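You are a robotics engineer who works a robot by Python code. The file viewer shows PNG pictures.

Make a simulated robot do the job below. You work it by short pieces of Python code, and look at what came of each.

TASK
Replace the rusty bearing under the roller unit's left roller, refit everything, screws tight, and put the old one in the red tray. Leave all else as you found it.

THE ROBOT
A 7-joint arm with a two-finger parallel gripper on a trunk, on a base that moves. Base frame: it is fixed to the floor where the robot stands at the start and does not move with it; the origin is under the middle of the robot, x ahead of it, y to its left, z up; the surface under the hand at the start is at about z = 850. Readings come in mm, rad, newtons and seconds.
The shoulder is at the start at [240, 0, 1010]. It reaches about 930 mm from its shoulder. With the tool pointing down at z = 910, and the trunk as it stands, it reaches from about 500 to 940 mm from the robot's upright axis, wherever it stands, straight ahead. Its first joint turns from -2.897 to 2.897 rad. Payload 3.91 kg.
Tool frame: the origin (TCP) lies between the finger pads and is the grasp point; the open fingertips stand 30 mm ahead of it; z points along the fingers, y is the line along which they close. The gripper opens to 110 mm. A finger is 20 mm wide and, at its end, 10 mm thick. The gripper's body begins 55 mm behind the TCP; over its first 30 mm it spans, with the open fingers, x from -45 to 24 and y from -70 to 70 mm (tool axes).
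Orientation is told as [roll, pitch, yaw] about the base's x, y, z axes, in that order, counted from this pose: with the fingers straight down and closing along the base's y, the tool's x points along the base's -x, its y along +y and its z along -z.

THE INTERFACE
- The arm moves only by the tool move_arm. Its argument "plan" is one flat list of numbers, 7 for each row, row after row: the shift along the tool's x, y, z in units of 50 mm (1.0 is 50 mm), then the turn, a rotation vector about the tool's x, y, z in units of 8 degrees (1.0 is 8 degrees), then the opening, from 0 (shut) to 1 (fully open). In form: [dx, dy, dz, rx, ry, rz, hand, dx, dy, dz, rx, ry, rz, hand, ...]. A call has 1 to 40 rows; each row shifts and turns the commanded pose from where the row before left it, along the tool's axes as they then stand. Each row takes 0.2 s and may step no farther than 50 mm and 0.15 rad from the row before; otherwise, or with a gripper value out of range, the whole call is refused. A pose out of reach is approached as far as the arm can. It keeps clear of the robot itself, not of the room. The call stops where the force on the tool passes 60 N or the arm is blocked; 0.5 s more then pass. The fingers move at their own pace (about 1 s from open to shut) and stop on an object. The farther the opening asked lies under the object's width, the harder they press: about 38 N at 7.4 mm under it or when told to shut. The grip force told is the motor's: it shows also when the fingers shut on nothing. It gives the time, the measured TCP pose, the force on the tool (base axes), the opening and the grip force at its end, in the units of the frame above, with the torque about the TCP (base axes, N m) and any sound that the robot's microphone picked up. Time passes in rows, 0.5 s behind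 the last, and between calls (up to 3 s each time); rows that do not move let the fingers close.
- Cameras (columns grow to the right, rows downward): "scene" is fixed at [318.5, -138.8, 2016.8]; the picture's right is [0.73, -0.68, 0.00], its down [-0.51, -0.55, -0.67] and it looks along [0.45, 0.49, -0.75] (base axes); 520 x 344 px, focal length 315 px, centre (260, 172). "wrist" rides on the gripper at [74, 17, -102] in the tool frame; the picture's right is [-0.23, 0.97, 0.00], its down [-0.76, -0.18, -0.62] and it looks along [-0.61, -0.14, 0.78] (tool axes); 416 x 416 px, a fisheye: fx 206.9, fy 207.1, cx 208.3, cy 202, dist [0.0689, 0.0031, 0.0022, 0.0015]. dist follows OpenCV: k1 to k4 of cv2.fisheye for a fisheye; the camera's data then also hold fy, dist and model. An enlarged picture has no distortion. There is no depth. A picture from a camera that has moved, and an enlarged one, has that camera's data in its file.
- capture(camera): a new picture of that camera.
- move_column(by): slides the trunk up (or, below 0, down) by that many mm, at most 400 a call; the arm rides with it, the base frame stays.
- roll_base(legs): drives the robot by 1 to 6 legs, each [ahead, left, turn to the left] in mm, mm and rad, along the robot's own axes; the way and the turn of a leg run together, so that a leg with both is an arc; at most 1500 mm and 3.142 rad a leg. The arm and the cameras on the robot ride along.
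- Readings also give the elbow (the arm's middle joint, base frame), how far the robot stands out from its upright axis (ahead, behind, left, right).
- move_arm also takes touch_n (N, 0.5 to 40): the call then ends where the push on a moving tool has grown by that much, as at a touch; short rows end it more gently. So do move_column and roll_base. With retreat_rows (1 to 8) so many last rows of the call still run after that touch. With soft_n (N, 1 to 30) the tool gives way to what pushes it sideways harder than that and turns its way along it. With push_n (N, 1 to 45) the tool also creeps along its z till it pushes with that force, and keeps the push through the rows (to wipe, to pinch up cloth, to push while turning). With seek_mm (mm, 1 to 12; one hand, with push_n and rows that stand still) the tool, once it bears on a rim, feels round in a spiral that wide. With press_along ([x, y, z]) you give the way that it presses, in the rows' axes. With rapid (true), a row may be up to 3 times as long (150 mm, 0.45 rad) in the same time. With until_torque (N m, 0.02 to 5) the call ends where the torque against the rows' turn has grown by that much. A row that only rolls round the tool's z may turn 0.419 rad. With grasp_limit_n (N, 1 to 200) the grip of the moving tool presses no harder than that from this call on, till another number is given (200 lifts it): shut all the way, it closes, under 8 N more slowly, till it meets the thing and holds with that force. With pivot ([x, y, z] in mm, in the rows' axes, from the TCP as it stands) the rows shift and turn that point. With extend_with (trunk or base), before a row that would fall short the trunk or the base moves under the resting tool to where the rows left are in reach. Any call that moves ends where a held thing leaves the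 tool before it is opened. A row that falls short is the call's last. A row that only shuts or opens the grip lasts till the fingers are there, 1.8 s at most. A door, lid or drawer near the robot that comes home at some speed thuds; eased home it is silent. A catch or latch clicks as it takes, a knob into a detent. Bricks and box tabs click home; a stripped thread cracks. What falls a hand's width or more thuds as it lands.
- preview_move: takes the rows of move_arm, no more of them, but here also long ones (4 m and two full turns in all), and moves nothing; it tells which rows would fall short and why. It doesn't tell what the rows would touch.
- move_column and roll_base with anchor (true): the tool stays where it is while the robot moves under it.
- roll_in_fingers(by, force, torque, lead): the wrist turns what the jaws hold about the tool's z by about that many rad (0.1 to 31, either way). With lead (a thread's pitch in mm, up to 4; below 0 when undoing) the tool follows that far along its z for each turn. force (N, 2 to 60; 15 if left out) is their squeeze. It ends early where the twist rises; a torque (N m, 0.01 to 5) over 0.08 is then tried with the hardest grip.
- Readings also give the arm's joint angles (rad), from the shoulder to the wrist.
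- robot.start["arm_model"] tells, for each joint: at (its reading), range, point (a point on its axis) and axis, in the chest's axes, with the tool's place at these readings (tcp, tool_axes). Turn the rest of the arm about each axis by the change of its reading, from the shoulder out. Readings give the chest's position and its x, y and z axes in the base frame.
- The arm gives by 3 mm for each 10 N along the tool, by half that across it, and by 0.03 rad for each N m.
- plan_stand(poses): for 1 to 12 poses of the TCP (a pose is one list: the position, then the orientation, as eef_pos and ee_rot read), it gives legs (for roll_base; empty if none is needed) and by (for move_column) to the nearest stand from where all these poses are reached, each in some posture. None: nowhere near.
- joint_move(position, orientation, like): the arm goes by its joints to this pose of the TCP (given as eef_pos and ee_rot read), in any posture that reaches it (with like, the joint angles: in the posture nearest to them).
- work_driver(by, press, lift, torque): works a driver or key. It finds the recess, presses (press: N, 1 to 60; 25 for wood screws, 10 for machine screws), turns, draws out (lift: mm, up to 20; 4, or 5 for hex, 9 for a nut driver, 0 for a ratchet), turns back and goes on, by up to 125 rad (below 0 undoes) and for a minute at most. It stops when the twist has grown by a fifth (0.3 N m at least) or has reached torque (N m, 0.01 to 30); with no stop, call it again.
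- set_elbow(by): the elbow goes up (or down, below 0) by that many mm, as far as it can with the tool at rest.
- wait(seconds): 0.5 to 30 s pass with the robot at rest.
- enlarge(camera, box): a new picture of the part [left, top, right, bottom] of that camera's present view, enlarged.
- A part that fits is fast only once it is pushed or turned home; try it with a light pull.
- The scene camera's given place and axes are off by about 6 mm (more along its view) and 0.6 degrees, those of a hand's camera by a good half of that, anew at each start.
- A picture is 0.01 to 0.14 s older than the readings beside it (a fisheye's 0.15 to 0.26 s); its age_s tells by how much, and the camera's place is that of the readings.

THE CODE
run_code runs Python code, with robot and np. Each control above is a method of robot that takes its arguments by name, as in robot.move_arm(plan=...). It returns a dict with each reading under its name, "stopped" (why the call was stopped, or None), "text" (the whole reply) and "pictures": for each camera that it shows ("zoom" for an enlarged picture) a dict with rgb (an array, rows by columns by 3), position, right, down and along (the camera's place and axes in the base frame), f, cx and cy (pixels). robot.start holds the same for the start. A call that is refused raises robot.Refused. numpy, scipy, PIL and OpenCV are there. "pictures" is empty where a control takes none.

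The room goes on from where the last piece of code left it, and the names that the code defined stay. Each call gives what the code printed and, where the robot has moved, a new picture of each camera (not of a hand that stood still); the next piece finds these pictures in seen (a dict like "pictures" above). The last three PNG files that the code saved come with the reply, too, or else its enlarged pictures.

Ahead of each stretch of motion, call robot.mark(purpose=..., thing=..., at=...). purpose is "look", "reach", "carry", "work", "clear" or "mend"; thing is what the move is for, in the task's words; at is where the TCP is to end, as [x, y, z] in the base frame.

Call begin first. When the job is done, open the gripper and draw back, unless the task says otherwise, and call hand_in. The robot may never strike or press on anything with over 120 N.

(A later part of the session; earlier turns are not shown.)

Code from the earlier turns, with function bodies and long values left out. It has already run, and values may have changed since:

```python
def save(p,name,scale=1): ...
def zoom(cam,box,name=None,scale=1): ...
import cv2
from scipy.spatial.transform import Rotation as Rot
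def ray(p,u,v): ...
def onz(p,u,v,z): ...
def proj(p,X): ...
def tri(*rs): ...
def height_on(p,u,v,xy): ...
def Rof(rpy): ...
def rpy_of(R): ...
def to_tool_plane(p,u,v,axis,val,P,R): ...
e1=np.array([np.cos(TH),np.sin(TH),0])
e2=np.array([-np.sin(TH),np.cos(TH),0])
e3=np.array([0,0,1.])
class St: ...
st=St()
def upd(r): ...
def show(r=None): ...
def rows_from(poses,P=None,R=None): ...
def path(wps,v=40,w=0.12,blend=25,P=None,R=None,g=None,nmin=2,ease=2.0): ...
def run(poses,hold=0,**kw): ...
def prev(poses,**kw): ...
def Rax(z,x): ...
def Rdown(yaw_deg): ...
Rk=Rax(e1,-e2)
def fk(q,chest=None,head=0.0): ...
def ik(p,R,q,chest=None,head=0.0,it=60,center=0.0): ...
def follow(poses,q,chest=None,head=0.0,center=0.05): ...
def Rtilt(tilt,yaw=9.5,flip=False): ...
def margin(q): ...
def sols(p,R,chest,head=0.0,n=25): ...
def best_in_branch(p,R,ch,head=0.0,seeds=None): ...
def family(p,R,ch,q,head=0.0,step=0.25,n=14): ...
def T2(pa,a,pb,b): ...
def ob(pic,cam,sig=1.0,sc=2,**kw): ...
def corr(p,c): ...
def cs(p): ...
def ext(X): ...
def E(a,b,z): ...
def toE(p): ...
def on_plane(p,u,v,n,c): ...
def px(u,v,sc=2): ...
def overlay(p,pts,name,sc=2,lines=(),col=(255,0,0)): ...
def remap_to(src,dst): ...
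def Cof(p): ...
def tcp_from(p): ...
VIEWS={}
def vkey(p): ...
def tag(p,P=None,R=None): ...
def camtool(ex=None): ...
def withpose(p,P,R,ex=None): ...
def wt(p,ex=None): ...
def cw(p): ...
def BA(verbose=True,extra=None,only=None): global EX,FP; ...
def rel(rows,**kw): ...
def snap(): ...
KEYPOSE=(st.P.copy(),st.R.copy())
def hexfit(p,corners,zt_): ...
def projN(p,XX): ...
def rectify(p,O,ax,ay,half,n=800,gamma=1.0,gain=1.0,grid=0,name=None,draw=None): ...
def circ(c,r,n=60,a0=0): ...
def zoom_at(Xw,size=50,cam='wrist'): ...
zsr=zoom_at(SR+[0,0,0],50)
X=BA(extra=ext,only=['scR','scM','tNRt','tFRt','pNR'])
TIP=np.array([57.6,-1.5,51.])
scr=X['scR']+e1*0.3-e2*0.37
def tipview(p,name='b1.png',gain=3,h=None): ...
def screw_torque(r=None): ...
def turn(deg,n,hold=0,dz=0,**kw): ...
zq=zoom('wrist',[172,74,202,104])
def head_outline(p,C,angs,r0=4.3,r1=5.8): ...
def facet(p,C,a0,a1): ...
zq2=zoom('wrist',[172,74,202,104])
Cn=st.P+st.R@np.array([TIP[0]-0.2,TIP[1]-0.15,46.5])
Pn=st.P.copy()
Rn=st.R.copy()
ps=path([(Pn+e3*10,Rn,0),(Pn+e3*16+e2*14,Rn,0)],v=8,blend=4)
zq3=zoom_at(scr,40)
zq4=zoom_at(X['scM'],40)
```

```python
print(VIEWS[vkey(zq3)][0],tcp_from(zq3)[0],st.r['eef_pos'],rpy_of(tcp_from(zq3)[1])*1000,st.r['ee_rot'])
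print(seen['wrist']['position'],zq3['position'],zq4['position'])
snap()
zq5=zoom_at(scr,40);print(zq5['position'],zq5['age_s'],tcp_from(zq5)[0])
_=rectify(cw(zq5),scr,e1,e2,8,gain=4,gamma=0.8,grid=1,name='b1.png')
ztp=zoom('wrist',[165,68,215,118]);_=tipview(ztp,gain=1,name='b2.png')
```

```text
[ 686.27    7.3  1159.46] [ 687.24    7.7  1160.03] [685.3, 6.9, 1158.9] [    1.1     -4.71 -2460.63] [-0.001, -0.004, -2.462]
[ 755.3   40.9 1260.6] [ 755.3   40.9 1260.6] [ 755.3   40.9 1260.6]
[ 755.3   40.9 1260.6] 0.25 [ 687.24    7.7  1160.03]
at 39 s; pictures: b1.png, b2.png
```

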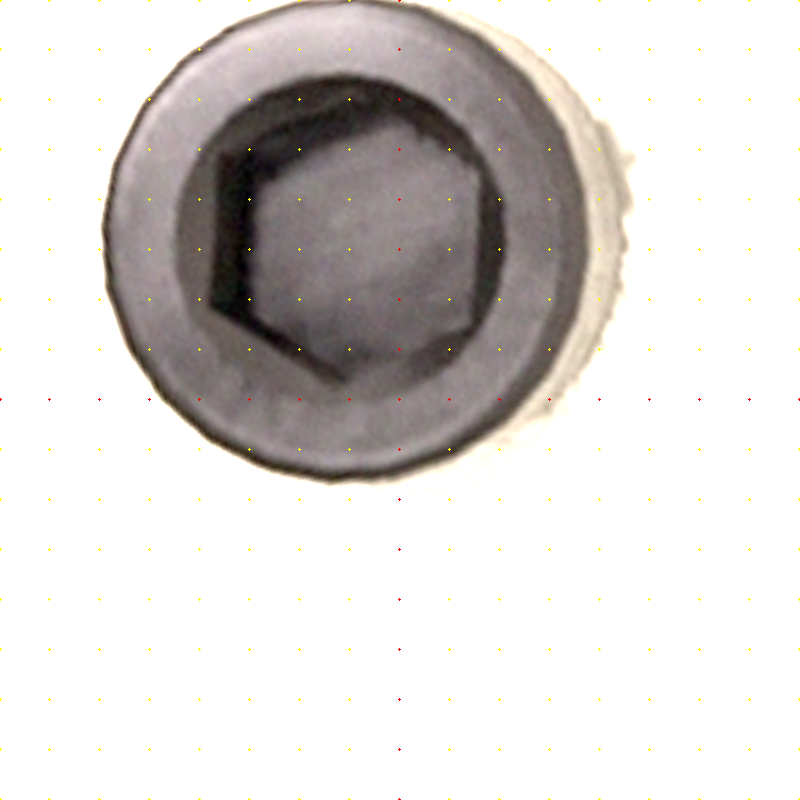

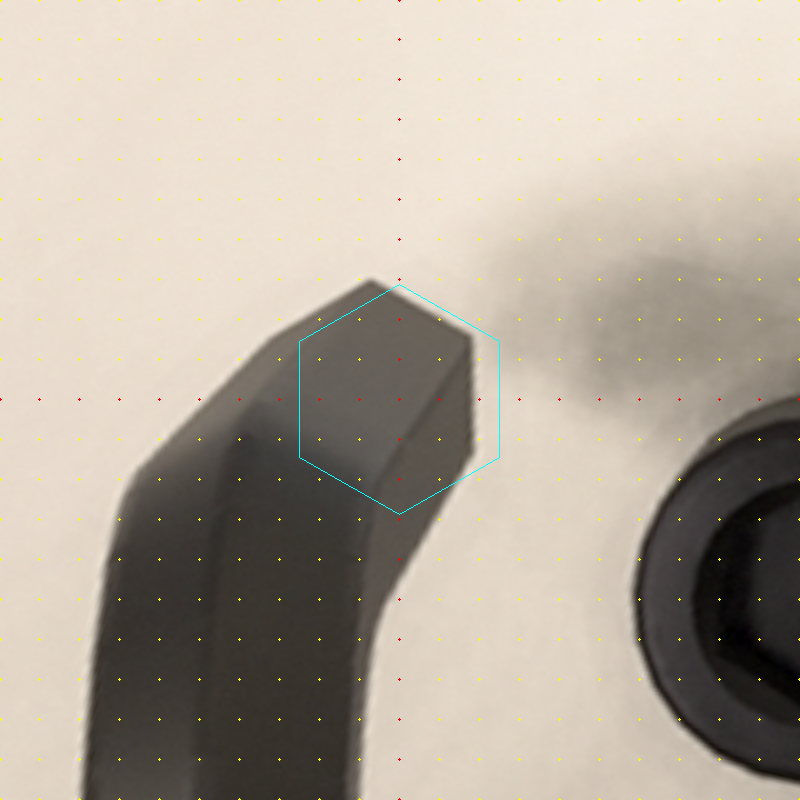

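```python
TIP=np.array([57.7,-2.1,51.]);PIV=[57.7,-2.0,49.]
def snap():
    p=robot.capture(camera='wrist')['pictures']['wrist']
    if vkey(p) not in VIEWS: tag(p,np.array(st.r['eef_pos']),Rof(st.r['ee_rot']))
    st.P,st.R=VIEWS[vkey(p)];st.W=p;return p
scm=E(726.5,-2.6,1098.6)
Rs=Rdown(189.3)
robot.mark(purpose='carry',thing='hex key to the middle screw',at=[float(x) for x in scm+e3*4-Rs@TIP])
ps=path([(scm+e3*12-Rs@TIP,Rs,0),(scm+e3*4.5-Rs@TIP,Rs,0)],v=20,w=0.11,blend=4)
ps=ps[:-1]+path([ps[-1]],P=ps[-2][0],R=ps[-2][1],g=0,v=3,ease=0)
r=run(ps);snap()
def sockview(ztop,name='b1.png',gain=3):
    p=zoom('wrist',[167,69,207,109]);zt_=(st.P[2]-ztop)
    print('head top at tool z %.1f'%zt_)
    rectify(wt(p),[TIP[0],TIP[1],zt_],[0,1,0],[1,0,0],8,gain=gain,gamma=0.8,grid=1,name=name,draw=[circ((0,0),2.887,6,np.pi/2),circ((0,0),4.83),circ((0,0),3.27)]);return p
p=sockview(1098.6)
```

```text
stop: None | t 41.3 pos [659.7, 105.7, 1154.4] rot [-0.004, 0.002, -2.976] F [0.7, 0.4, -0.7] T [-0.03, 0.05, 0.02] w 3.8 ff 37.9 q [-1.086, 1.946, 1.29, 1.508, 1.203, 1.857, -0.695] elbow [346.7, 248.2, 1246.0]
head top at tool z 56.2
at 41 s; pictures: scene, wrist, b1.png
```

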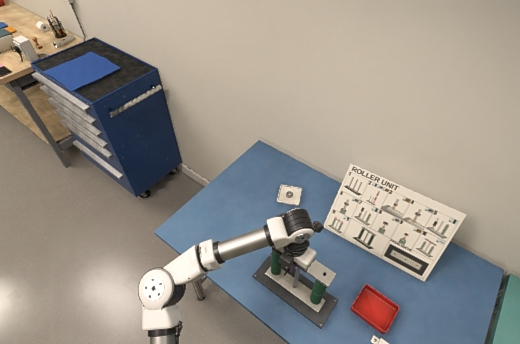

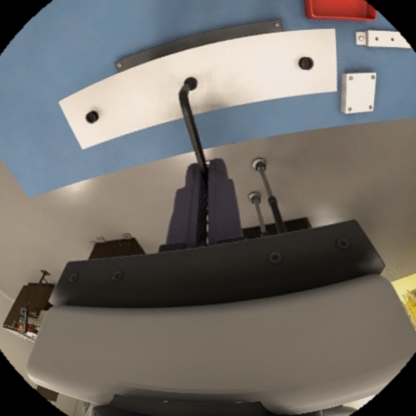

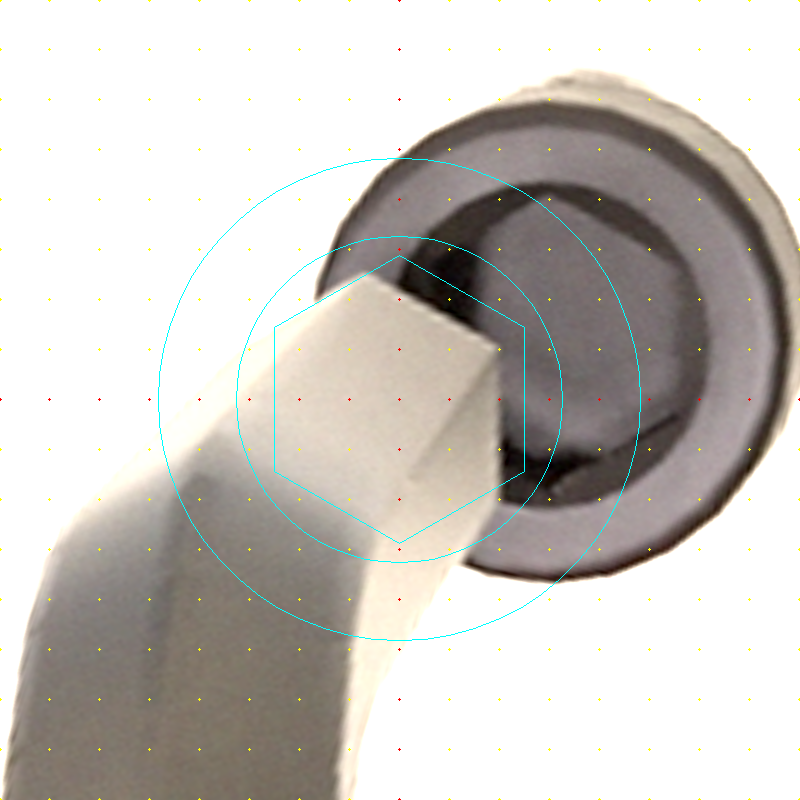

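```python
r=rel([(0.5,1.4,1.0,0,0,0,0),(0.4,1.2,1.0,0,0,0,0),(0.2,0.6,1.0,0,0,0,0)]);snap();p=sockview(1098.6)
```

```text
stop: None | t 42.2 pos [662.1, 101.7, 1151.2] rot [-0.004, 0.002, -2.974] F [-0.2, -0.5, -0.5] T [0.04, 0.04, 0.02] w 3.8 ff 38.0 q [-1.077, 1.943, 1.295, 1.51, 1.206, 1.85, -0.702] elbow [351.7, 247.8, 1245.6]
head top at tool z 52.8
at 42 s; pictures: scene, wrist, b1.png
```

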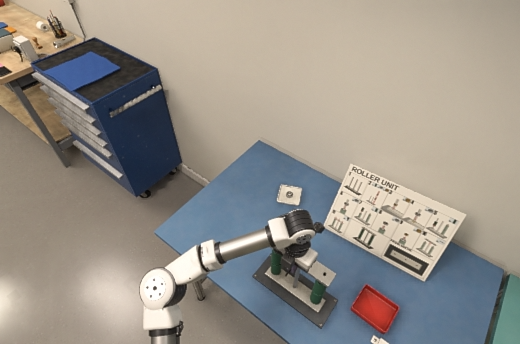

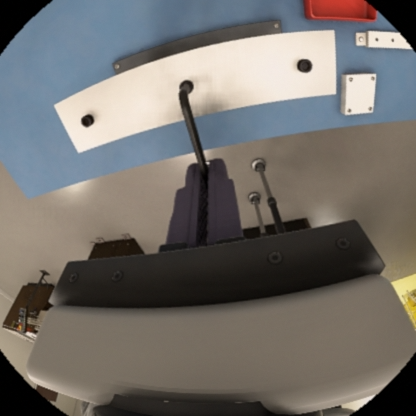

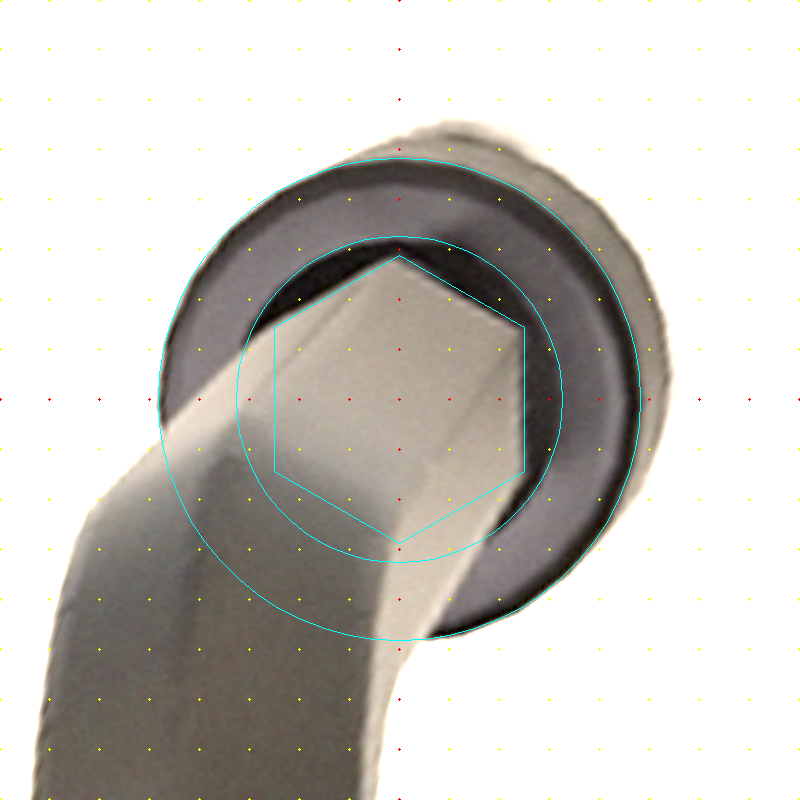

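```python
robot.mark(purpose='work',thing='middle screw: set the key in and loosen it',at=[float(x) for x in st.P-e3*6])
r=rel([(0,0,1.15,0,0,0,0)]*7,touch_n=3);snap();print(st.P[2]-1098.6)
if st.P[2]-1098.6<48.8:
    r=turn(16,12,until_torque=0.13);print(r['text'][-300:])
snap();p=sockview(1098.6)
```

```text
stop: stopped in row 5: the force on the tool changed by as much as was asked; the commanded pose now lies on the row's line, as far along as the tool got | t 43.7 pos [660.8, 101.2, 1147.8] rot [-0.004, 0.002, -2.974] F [-0.1, 0.1, 0.0] T [-0.01, 0.01, -0.02] w 3.8 ff 37.6 q [-1.079, 1.939, 1.299, 1.517, 1.208, 1.845, -0.705] elbow [348.9, 250.1, 1241.4]
49.4736744762688
head top at tool z 49.5
at 44 s; pictures: scene, wrist, b1.png
```

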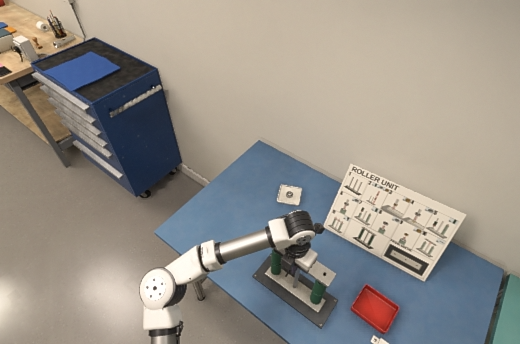

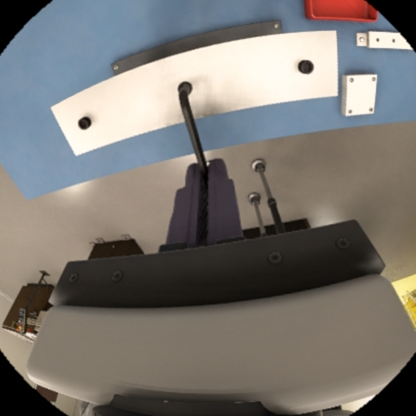

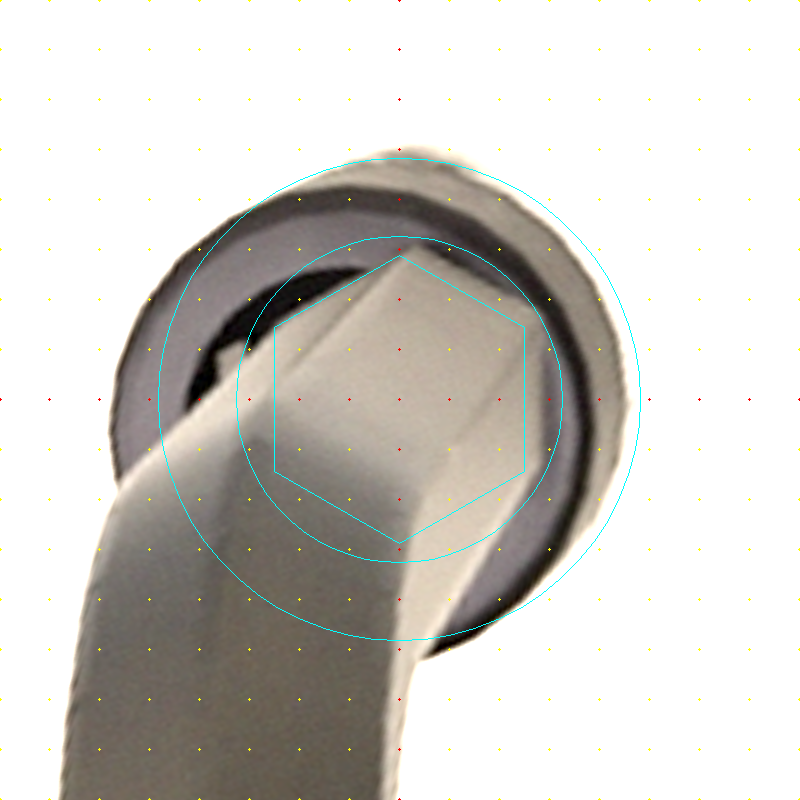

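```python
r=rel([(-0.45,-0.8,0,0,0,0,0),(-0.4,-0.7,0.3,0,0,0,0),(0,0,0.4,0,0,0,0)]);snap();p=sockview(1098.6)
```

```text
stop: None | t 44.3 pos [660.9, 103.5, 1147.0] rot [-0.004, 0.002, -2.974] F [-0.4, 0.1, -0.4] T [0.0, -0.03, 0.01] w 3.8 ff 37.6 q [-1.086, 1.937, 1.297, 1.52, 1.208, 1.847, -0.703] elbow [348.6, 249.6, 1243.7]
head top at tool z 49.2
at 44 s; pictures: scene, wrist, b1.png
```

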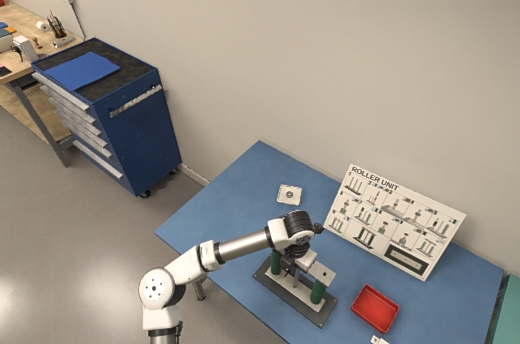

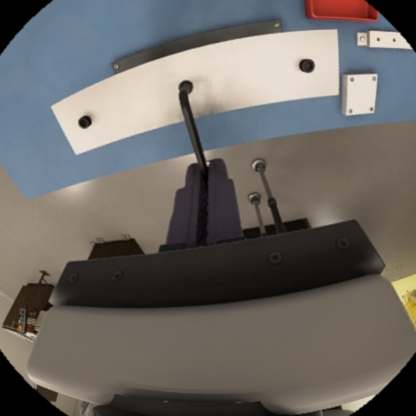

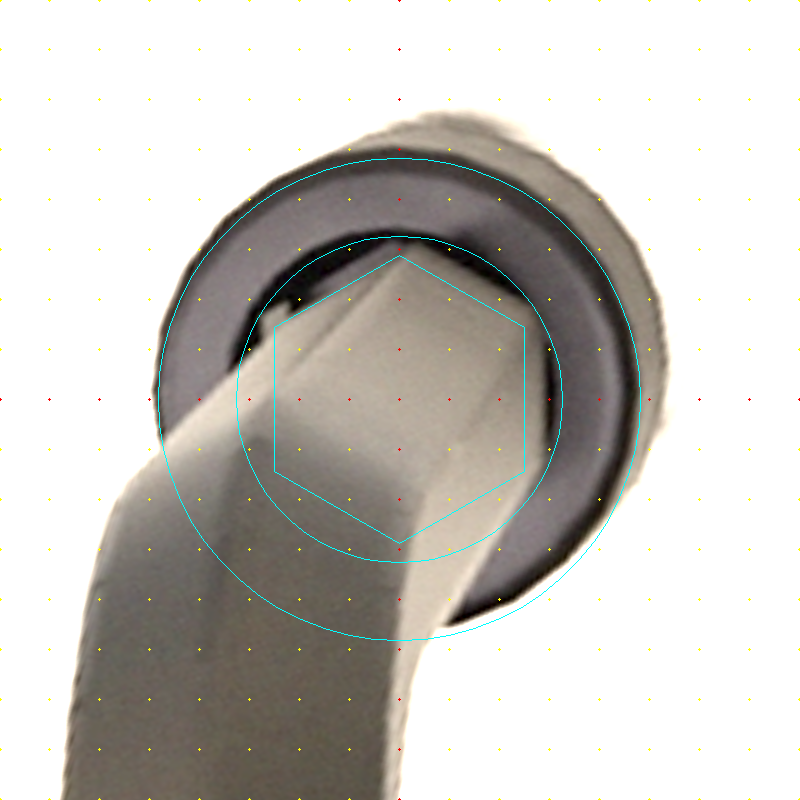

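```python
r=rel([(0,-0.3,0.6,0,0,0,0),(0,-0.3,0.8,0,0,0,0)]+[(0,0,0.9,0,0,0,0)]*5,touch_n=4);snap();print(st.P[2]-1098.6)
if st.P[2]-1098.6<47.3:
    r=turn(16,12,until_torque=0.13)
snap();p=sockview(1098.6)
```

```text
stop: stopped in row 7: the force on the tool changed by as much as was asked; the commanded pose now lies on the row's line, as far along as the tool got | t 46.4 pos [661.3, 103.3, 1144.2] rot [-0.004, 0.004, -2.974] F [0.8, 0.2, 0.9] T [0.03, -0.06, 0.01] w 3.8 ff 37.9 q [-1.087, 1.932, 1.3, 1.527, 1.211, 1.84, -0.705] elbow [349.9, 250.5, 1243.5]
46.4247745777775
stop: None | t 49.5 pos [665.9, 87.9, 1144.2] rot [-0.005, -0.006, -2.702] F [-2.6, -0.6, -0.6] T [-0.03, 0.09, 0.04] w 3.7 ff 38.2 q [-1.058, 1.965, 1.337, 1.513, 1.178, 1.815, -0.99] elbow [353.3, 241.0, 1250.9]
   yaw -154.8  Tscrew 0.00  Ftool [-2.6  -0.56  0.62] Ttool [ 0.01 -0.09 -0.04] []
head top at tool z 46.7
at 50 s; pictures: scene, wrist, b1.png
```

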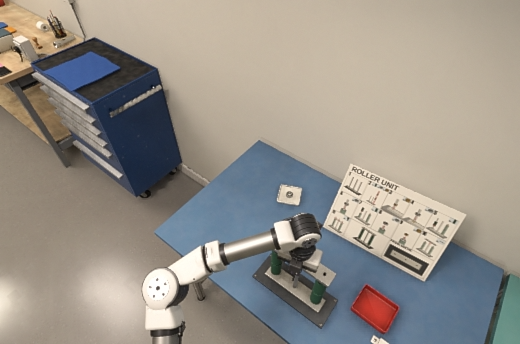

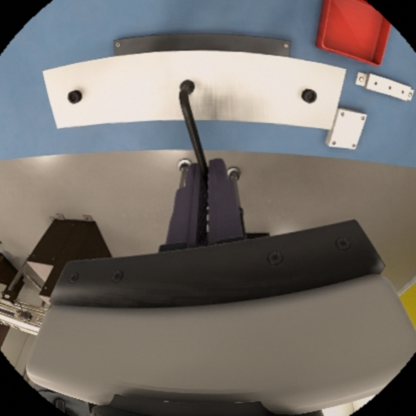

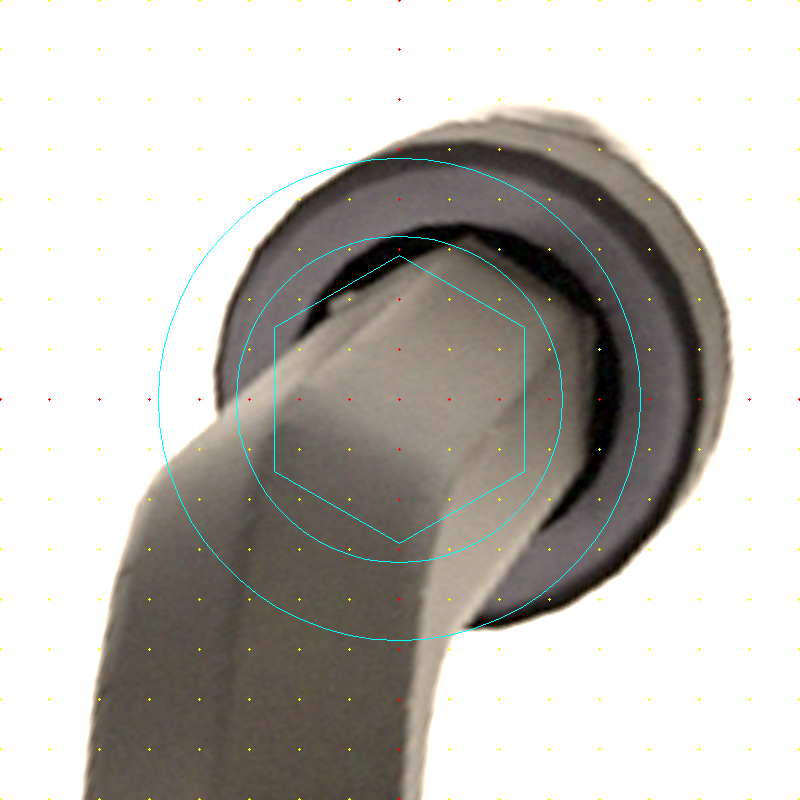

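```python
PIV=[57.9,-1.4,48.];TIP=np.array([57.9,-1.5,49.7])
r=turn(29,5,until_torque=0.8);snap()
Pn=st.P.copy();Rn=st.R.copy()
scl=E(727.3,79.8,1098.6)
Rs=Rdown(189.3)
robot.mark(purpose='carry',thing='hex key to the left screw',at=[float(x) for x in scl+e3*4-Rs@TIP])
ps=path([(Pn+e3*15,Rn,0),(scl+e3*13-Rs@TIP,Rs,0),(scl+e3*4.5-Rs@TIP,Rs,0)],v=18,w=0.11,blend=5)
r=run(ps);snap();p=sockview(1098.6)
zq4=zoom_at(X['scM'],40)
_=rectify(cw(zq4),X['scM'],e1,e2,8,gain=4,gamma=0.8,grid=1,name='b2.png')
```

```text
stop: None | t 50.9 pos [684.5, 67.8, 1143.7] rot [-0.001, 0.005, -2.195] F [-0.7, -1.1, 0.2] T [-0.04, 0.01, -0.01] w 3.7 ff 37.5 q [-0.995, 2.023, 1.415, 1.464, 1.133, 1.756, -1.496] elbow [367.1, 222.1, 1268.4]
   yaw -125.8  Tscrew -0.01  Ftool [-1.3   0.07 -0.21] Ttool [-0.02 -0.04  0.01] []
stop: None | t 53.5 pos [647.1, 187.3, 1152.3] rot [-0.003, -0.001, -2.98] F [-0.1, -0.1, -0.1] T [-0.02, 0.05, -0.02] w 3.7 ff 38.3 q [-1.199, 1.929, 1.297, 1.443, 1.236, 1.874, -0.508] elbow [314.6, 270.1, 1238.8]
head top at tool z 54.4
at 53 s; pictures: scene, wrist, b1.png, b2.png
```

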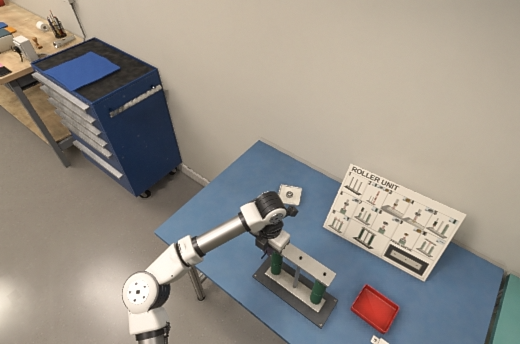

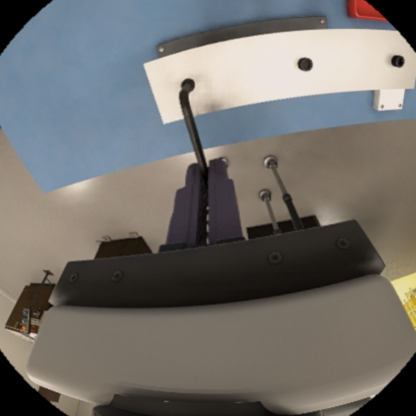

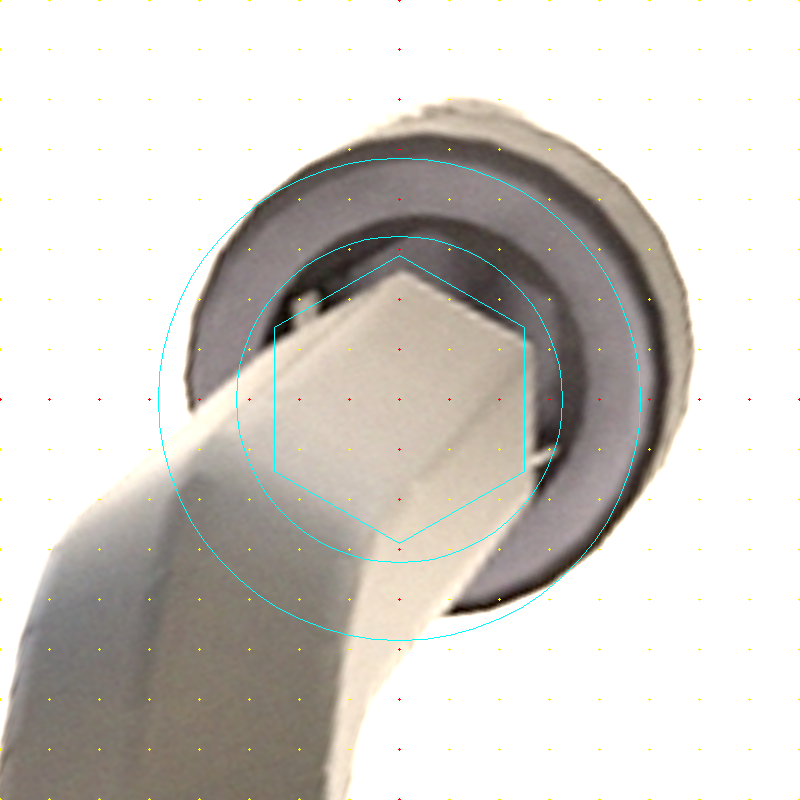

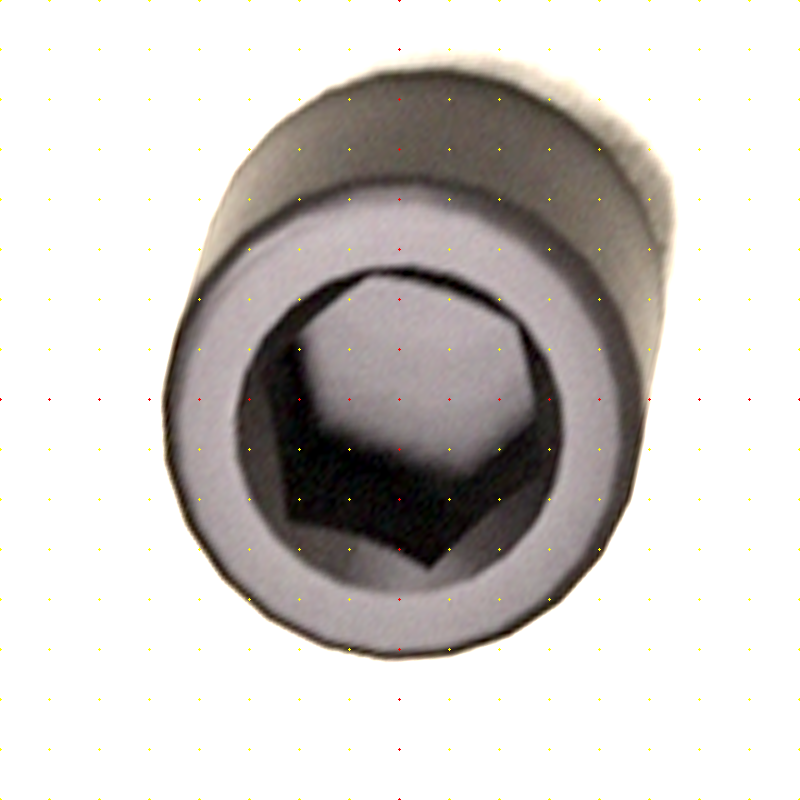

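```python
robot.mark(purpose='work',thing='left screw: set the key in and loosen it',at=[float(x) for x in st.P-e3*8])
r=rel([(0.15,0,1.5,0,0,0,0)]*2+[(0,0,1.1,0,0,0,0)]*7,touch_n=4);snap();print(st.P[2]-1098.6)
if st.P[2]-1098.6<47.5:
    r=turn(45,12,until_torque=0.15)
snap();p=sockview(1098.6)
```

```text
stop: stopped in row 7: the force on the tool changed by as much as was asked; the commanded pose now lies on the row's line, as far along as the tool got | t 55.4 pos [647.6, 186.8, 1146.9] rot [-0.003, -0.001, -2.98] F [-0.3, 1.4, 0.0] T [0.02, -0.02, 0.05] w 3.8 ff 37.7 q [-1.203, 1.922, 1.302, 1.456, 1.239, 1.866, -0.513] elbow [312.8, 271.3, 1239.2]
49.01297025399617
head top at tool z 49.0
at 55 s; pictures: scene, wrist, b1.png
```

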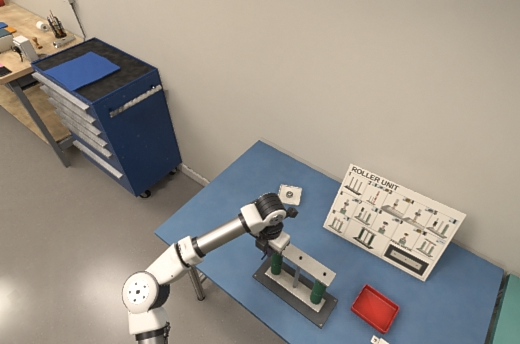

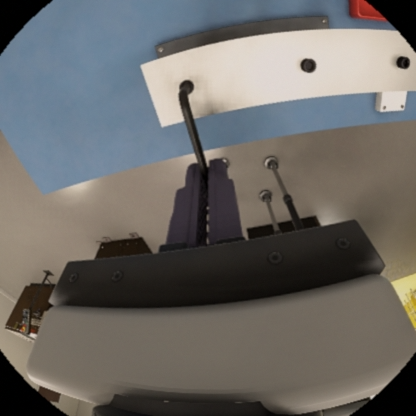

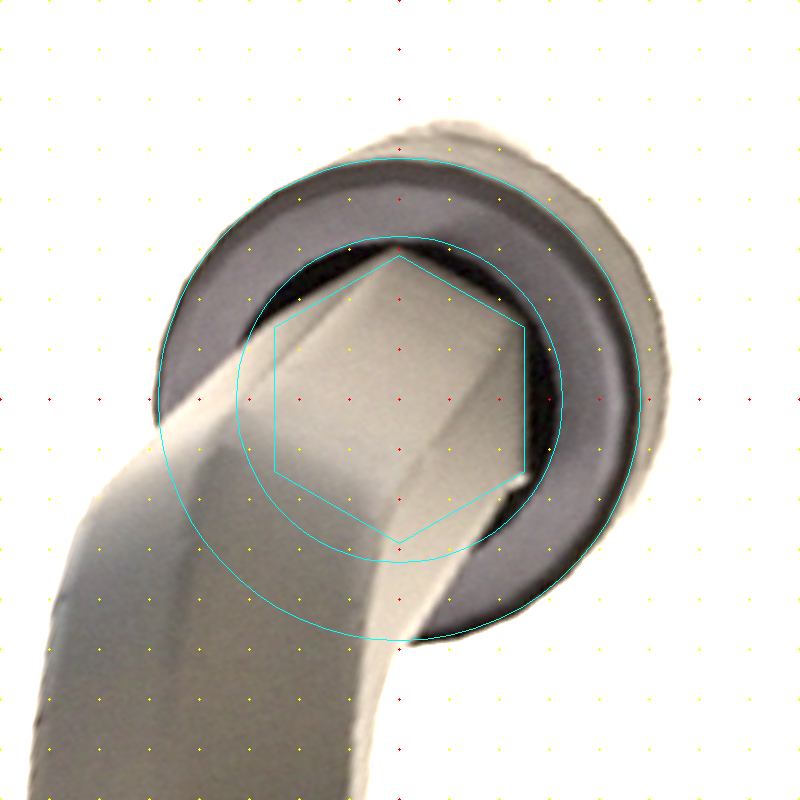

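```python
PIV=[57.9,-1.5,48.]
r=rel([(0,0,0.9,0,0,-0.3,0)]*6,touch_n=5,pivot=PIV);snap();print(st.P[2]-1098.6)
if st.P[2]-1098.6<47.5:
    r=turn(45,12,until_torque=0.15)
snap();p=sockview(1098.6)
```

```text
stop: None | t 56.9 pos [646.5, 186.2, 1144.1] rot [-0.005, 0.002, -2.943] F [-3.1, 0.9, 4.7] T [0.1, -0.13, 0.07] w 3.8 ff 37.8 q [-1.206, 1.92, 1.307, 1.468, 1.241, 1.855, -0.553] elbow [312.8, 271.3, 1239.2]
46.19264615100769
stop: None | t 59.7 pos [673.3, 148.4, 1142.5] rot [-0.004, 0.003, -2.161] F [-2.5, -0.2, 2.6] T [0.12, -0.07, 0.07] w 3.8 ff 37.7 q [-1.117, 2.002, 1.412, 1.424, 1.162, 1.778, -1.365] elbow [337.2, 246.8, 1260.0]
   yaw -123.8  Tscrew -0.05  Ftool [-1.55 -1.98 -2.6 ] Ttool [ 0.01  0.14 -0.07] []
head top at tool z 45.0
at 60 s; pictures: scene, wrist, b1.png
```

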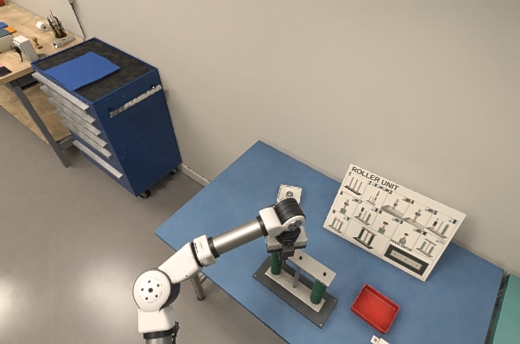

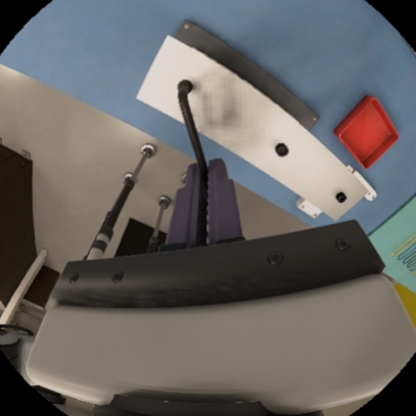

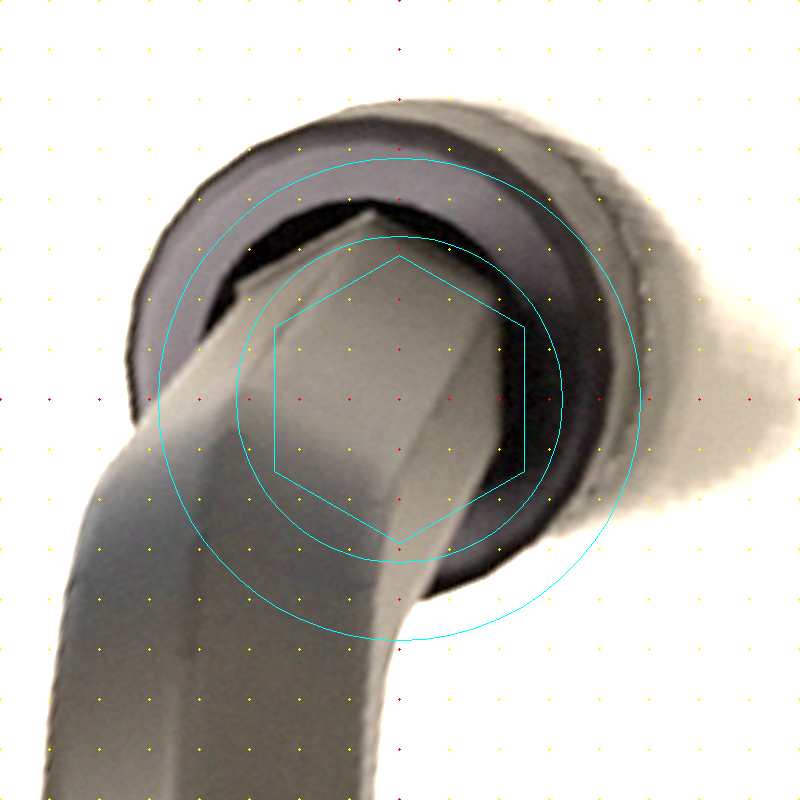

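```python
Pn=st.P.copy();Rn=st.R.copy()
KP=KEYPOSE[0]+e2*3
Rmid=Rdown(150)
Rmid=Rot.from_rotvec(-e2*np.radians(25)).as_matrix()@Rmid
ps=path([(Pn+e3*18,Rn,0),(np.array([670,30,1215.]),Rmid,0),(KP+e3*399,Rk,0)],v=35,w=0.135,blend=12)
print(len(ps));r=prev(ps);print(follow(ps,np.array(st.r['joint angles']),st.r['chest position'])[:3])
print([np.round((p+R@TIP)[2]) for p,R,g in ps])
```

```text
25
every row is in reach
(array([-0.8 ,  2.05,  1.23,  2.29,  2.55,  1.72, -0.08]), np.float64(0.006209290457065204), np.float64(0.08531641655663824))
[np.float64(1103.0), np.float64(1112.0), np.float64(1122.0), np.float64(1129.0), np.float64(1136.0), np.float64(1143.0), np.float64(1150.0), np.float64(1157.0), np.float64(1164.0), np.float64(1170.0), np.float64(1177.0), np.float64(1183.0), np.float64(1189.0), np.float64(1197.0), np.float64(1206.0), np.float64(1215.0), np.float64(1224.0), np.float64(1232.0), np.float64(1240.0), np.float64(1248.0), np.float64(1256.0), np.float64(1263.0), np.float64(1269.0), np.float64(1272.0), np.float64(1273.0)]
at 60 s; pictures: scene, wrist
```

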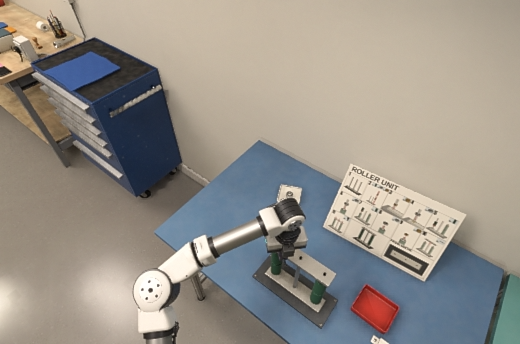

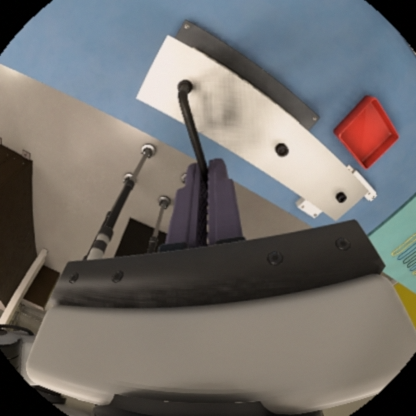

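```python
robot.mark(purpose='carry',thing='hex key back to its block',at=[float(x) for x in KP])
lift=[(Pn+e3*4,Rn,0),(Pn+e3*12,Rn,0)]
ps=lift+path([(np.array([670,30,1215.]),Rmid,0),(KP+e3*399,Rk,0)],P=Pn+e3*12,R=Rn,v=35,w=0.135,blend=60,ease=1.2)
r=run(ps)
if not r['stopped']:
    r=upd(robot.move_column(by=-385));show(r);snap()
    z=zoom('wrist',[150,20,290,230]);overlay(cw(z),[X['topNL'],X['botNL'],X['topNR']],'b1.png');zk9=z;print(toE(st.P),toE(KEYPOSE[0]))
```

```text
stop: None | t 65.3 pos [643.3, -152.7, 1271.2] rot [-1.569, 0.002, 1.739] F [0.0, -0.3, -0.2] T [0.0, -0.01, -0.02] w 3.8 ff 38.1 q [-0.785, 2.019, 1.223, 2.293, 2.573, 1.738, -0.059] elbow [414.8, 175.9, 1272.1]
stop: None | t 70.1 pos [645.1, -152.6, 887.0] rot [-1.566, 0.001, 1.739] F [-0.7, 0.7, -1.1] T [0.0, 0.03, -0.01] w 3.8 ff 37.7 q [-0.787, 2.021, 1.218, 2.288, 2.567, 1.735, -0.056] elbow [413.5, 175.9, 887.7]
[ 610.98 -256.54  886.77] [ 610.48 -259.85  872.97]
at 70 s; pictures: scene, wrist, b1.png
```

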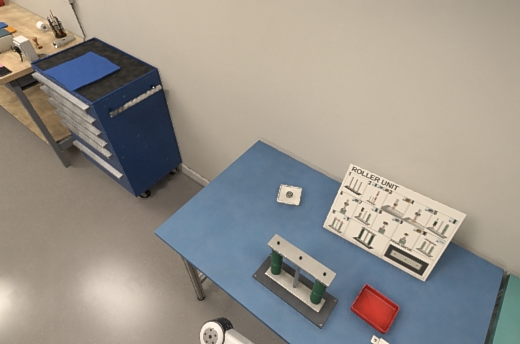

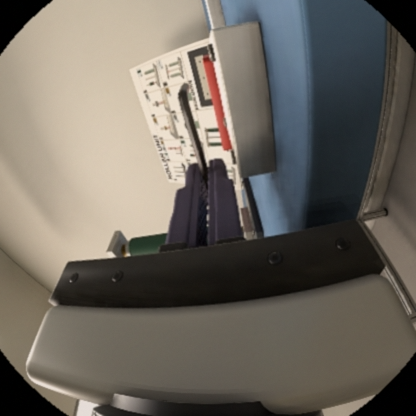

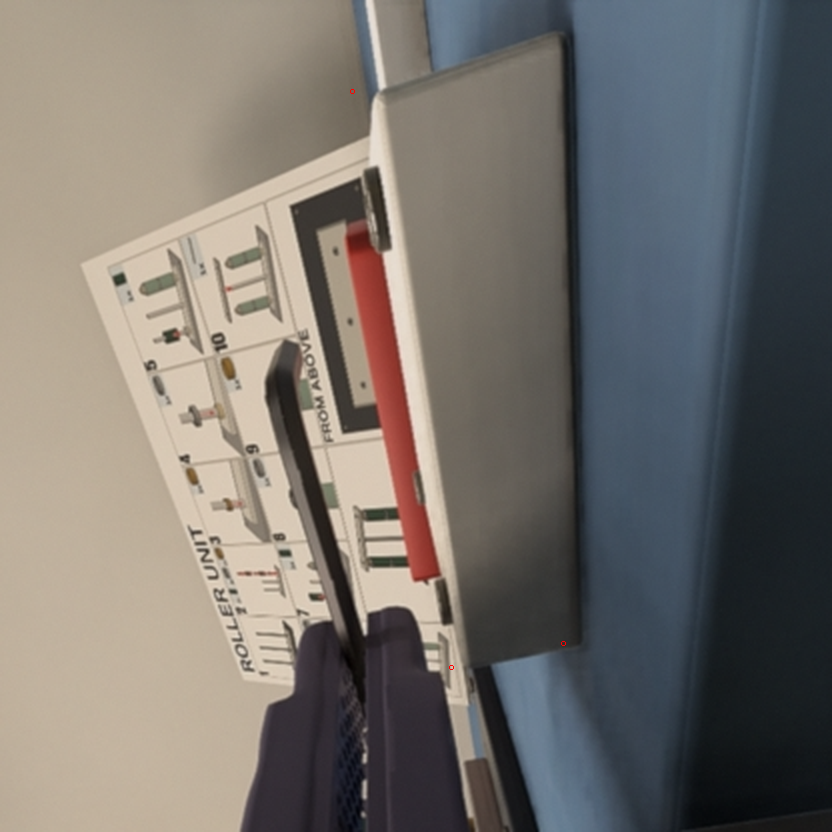

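```python
zt=wt(zk9);zz_=602.45-toE(st.P)[0]
a=on_plane(zt,*px(468,668),e3,zz_);b=on_plane(zt,*px(582,645),e3,zz_);c=on_plane(zt,*px(382,92),e3,zz_);print(a,b,c)
d=a[1]-2.5
rows=[(0,v,0,0,0,0,0) for v in (3.5,4,3)]+[(0,(d+1.5-10.5)/5,0,0,0,0,0)]*5
r=rel(rows,touch_n=2.0);snap();z=zoom('wrist',[150,20,290,230],'b1.png',2);print(toE(st.P))
```

```text
[14.55 21.13 -8.53] [14.68 39.7  -8.53] [83.87 21.64 -8.53]
stop: stopped in row 7: the force on the tool changed by as much as was asked; the commanded pose now lies on the row's line, as far along as the tool got | t 72.0 pos [644.8, -152.4, 872.7] rot [-1.566, 0.001, 1.739] F [-0.8, 0.0, 0.7] T [0.02, -0.01, 0.04] w 3.8 ff 37.9 q [-0.782, 2.011, 1.253, 2.309, 2.594, 1.745, -0.082] elbow [413.8, 174.0, 884.7]
[ 610.73 -256.85  872.89]
at 72 s; pictures: scene, wrist, b1.png
```

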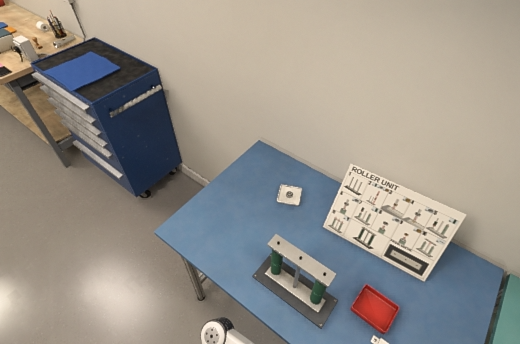

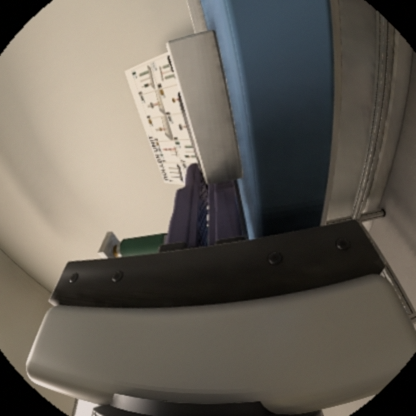

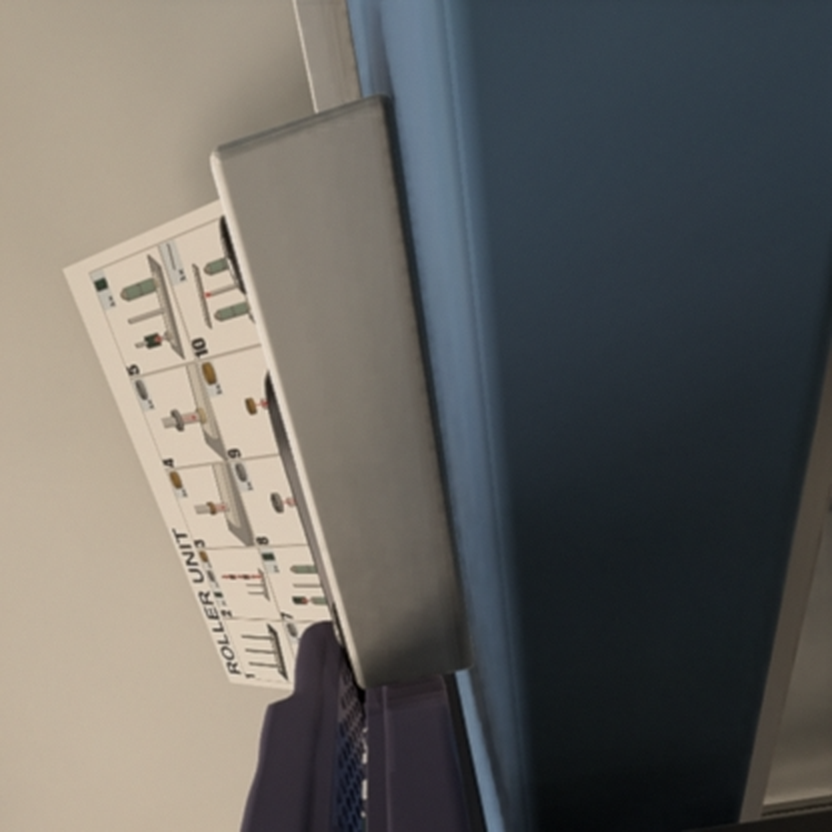

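```python
KEYPOSE2=(st.P.copy(),st.R.copy())
robot.mark(purpose='clear',thing='hex key',at=[float(x) for x in st.P-e1*32])
r=rel([(0,0,0,0,0,0,.10),(0,0,0,0,0,0,.10),(0,0,0,0,0,0,.10),(0,0,-4,0,0,0,.10),(0,0,-10,0,0,0,.10),(0,0,-12,0,0,0,.10),(0,-2,-7,0,0,0,.10)])
snap();z=zoom('wrist',[150,20,290,230],'b1.png',2);print(toE(st.P))
```

```text
stop: None | t 74.3 pos [612.5, -157.1, 874.5] rot [-1.566, 0.001, 1.739] F [0.7, -0.5, -0.1] T [0.04, 0.01, -0.01] w 10.7 ff 0.0 q [-0.775, 2.028, 1.204, 2.377, 2.543, 1.827, -0.103] elbow [412.9, 168.2, 889.2]
[ 577.82 -255.92  874.36]
at 74 s; pictures: scene, wrist, b1.png
```

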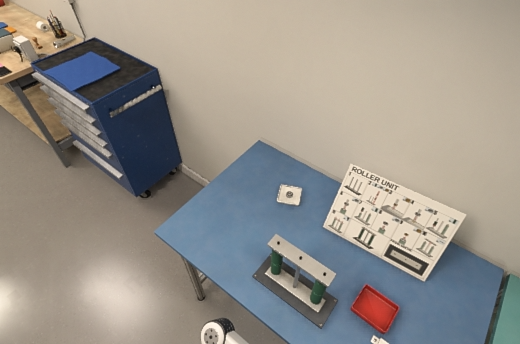

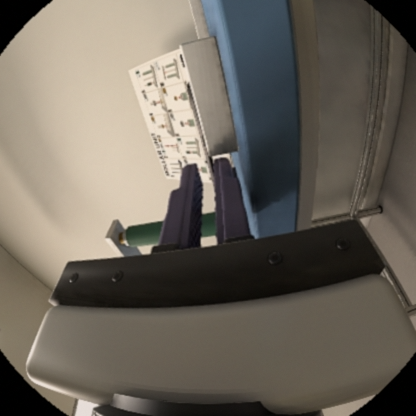

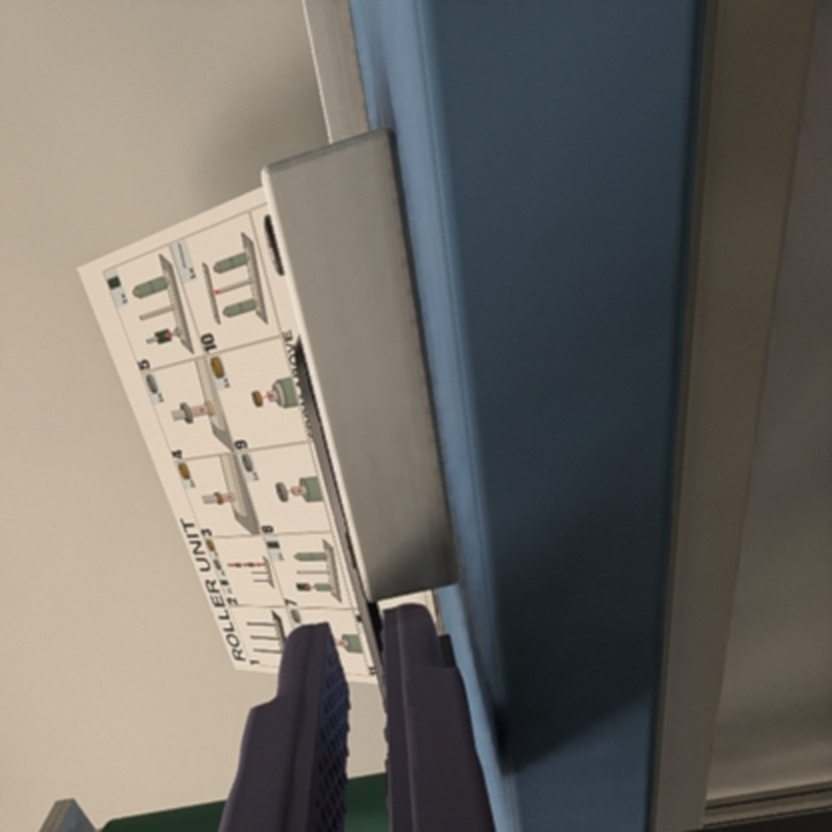

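```python
scr=E(727.9,-91.2,1098.8);scm=E(727.5,-5.7,1098.7);scl=E(727.6,79.6,1098.7)
FT=28.8
Rv=Rdown(99.5)
robot.mark(purpose='reach',thing='right screw',at=[float(x) for x in scr+e3*(FT-5)])
r=upd(robot.move_column(by=400));show(r)
tgt=scr+e3*(FT+8)
ps=path([(tgt+e3*35-e1*8,Rv,0.24),(tgt,Rv,0.24)],v=32,w=0.135,blend=30)
prev(ps);r=run(ps);snap()
zA=zoom('wrist',[150,110,270,230],'b1.png',2);zB=zoom('wrist',[100,20,320,260],'b2.png',2)
```

```text
stop: None | t 79.9 pos [613.0, -156.2, 1273.0] rot [-1.566, 0.001, 1.739] F [0.4, 0.1, -0.7] T [-0.01, -0.03, -0.01] w 10.7 ff 0.1 q [-0.773, 2.026, 1.203, 2.377, 2.543, 1.829, -0.101] elbow [411.4, 168.3, 1288.7]
every row is in reach
stop: None | t 83.5 pos [733.5, 28.1, 1136.7] rot [0.0, -0.001, 1.731] F [-0.2, 0.2, 0.5] T [-0.01, 0.0, 0.01] w 26.9 ff 0.1 q [-0.794, 1.888, 1.375, 1.307, 1.304, 1.834, 0.829] elbow [425.4, 187.8, 1238.3]
at 84 s; pictures: scene, wrist, b1.png, b2.png
```

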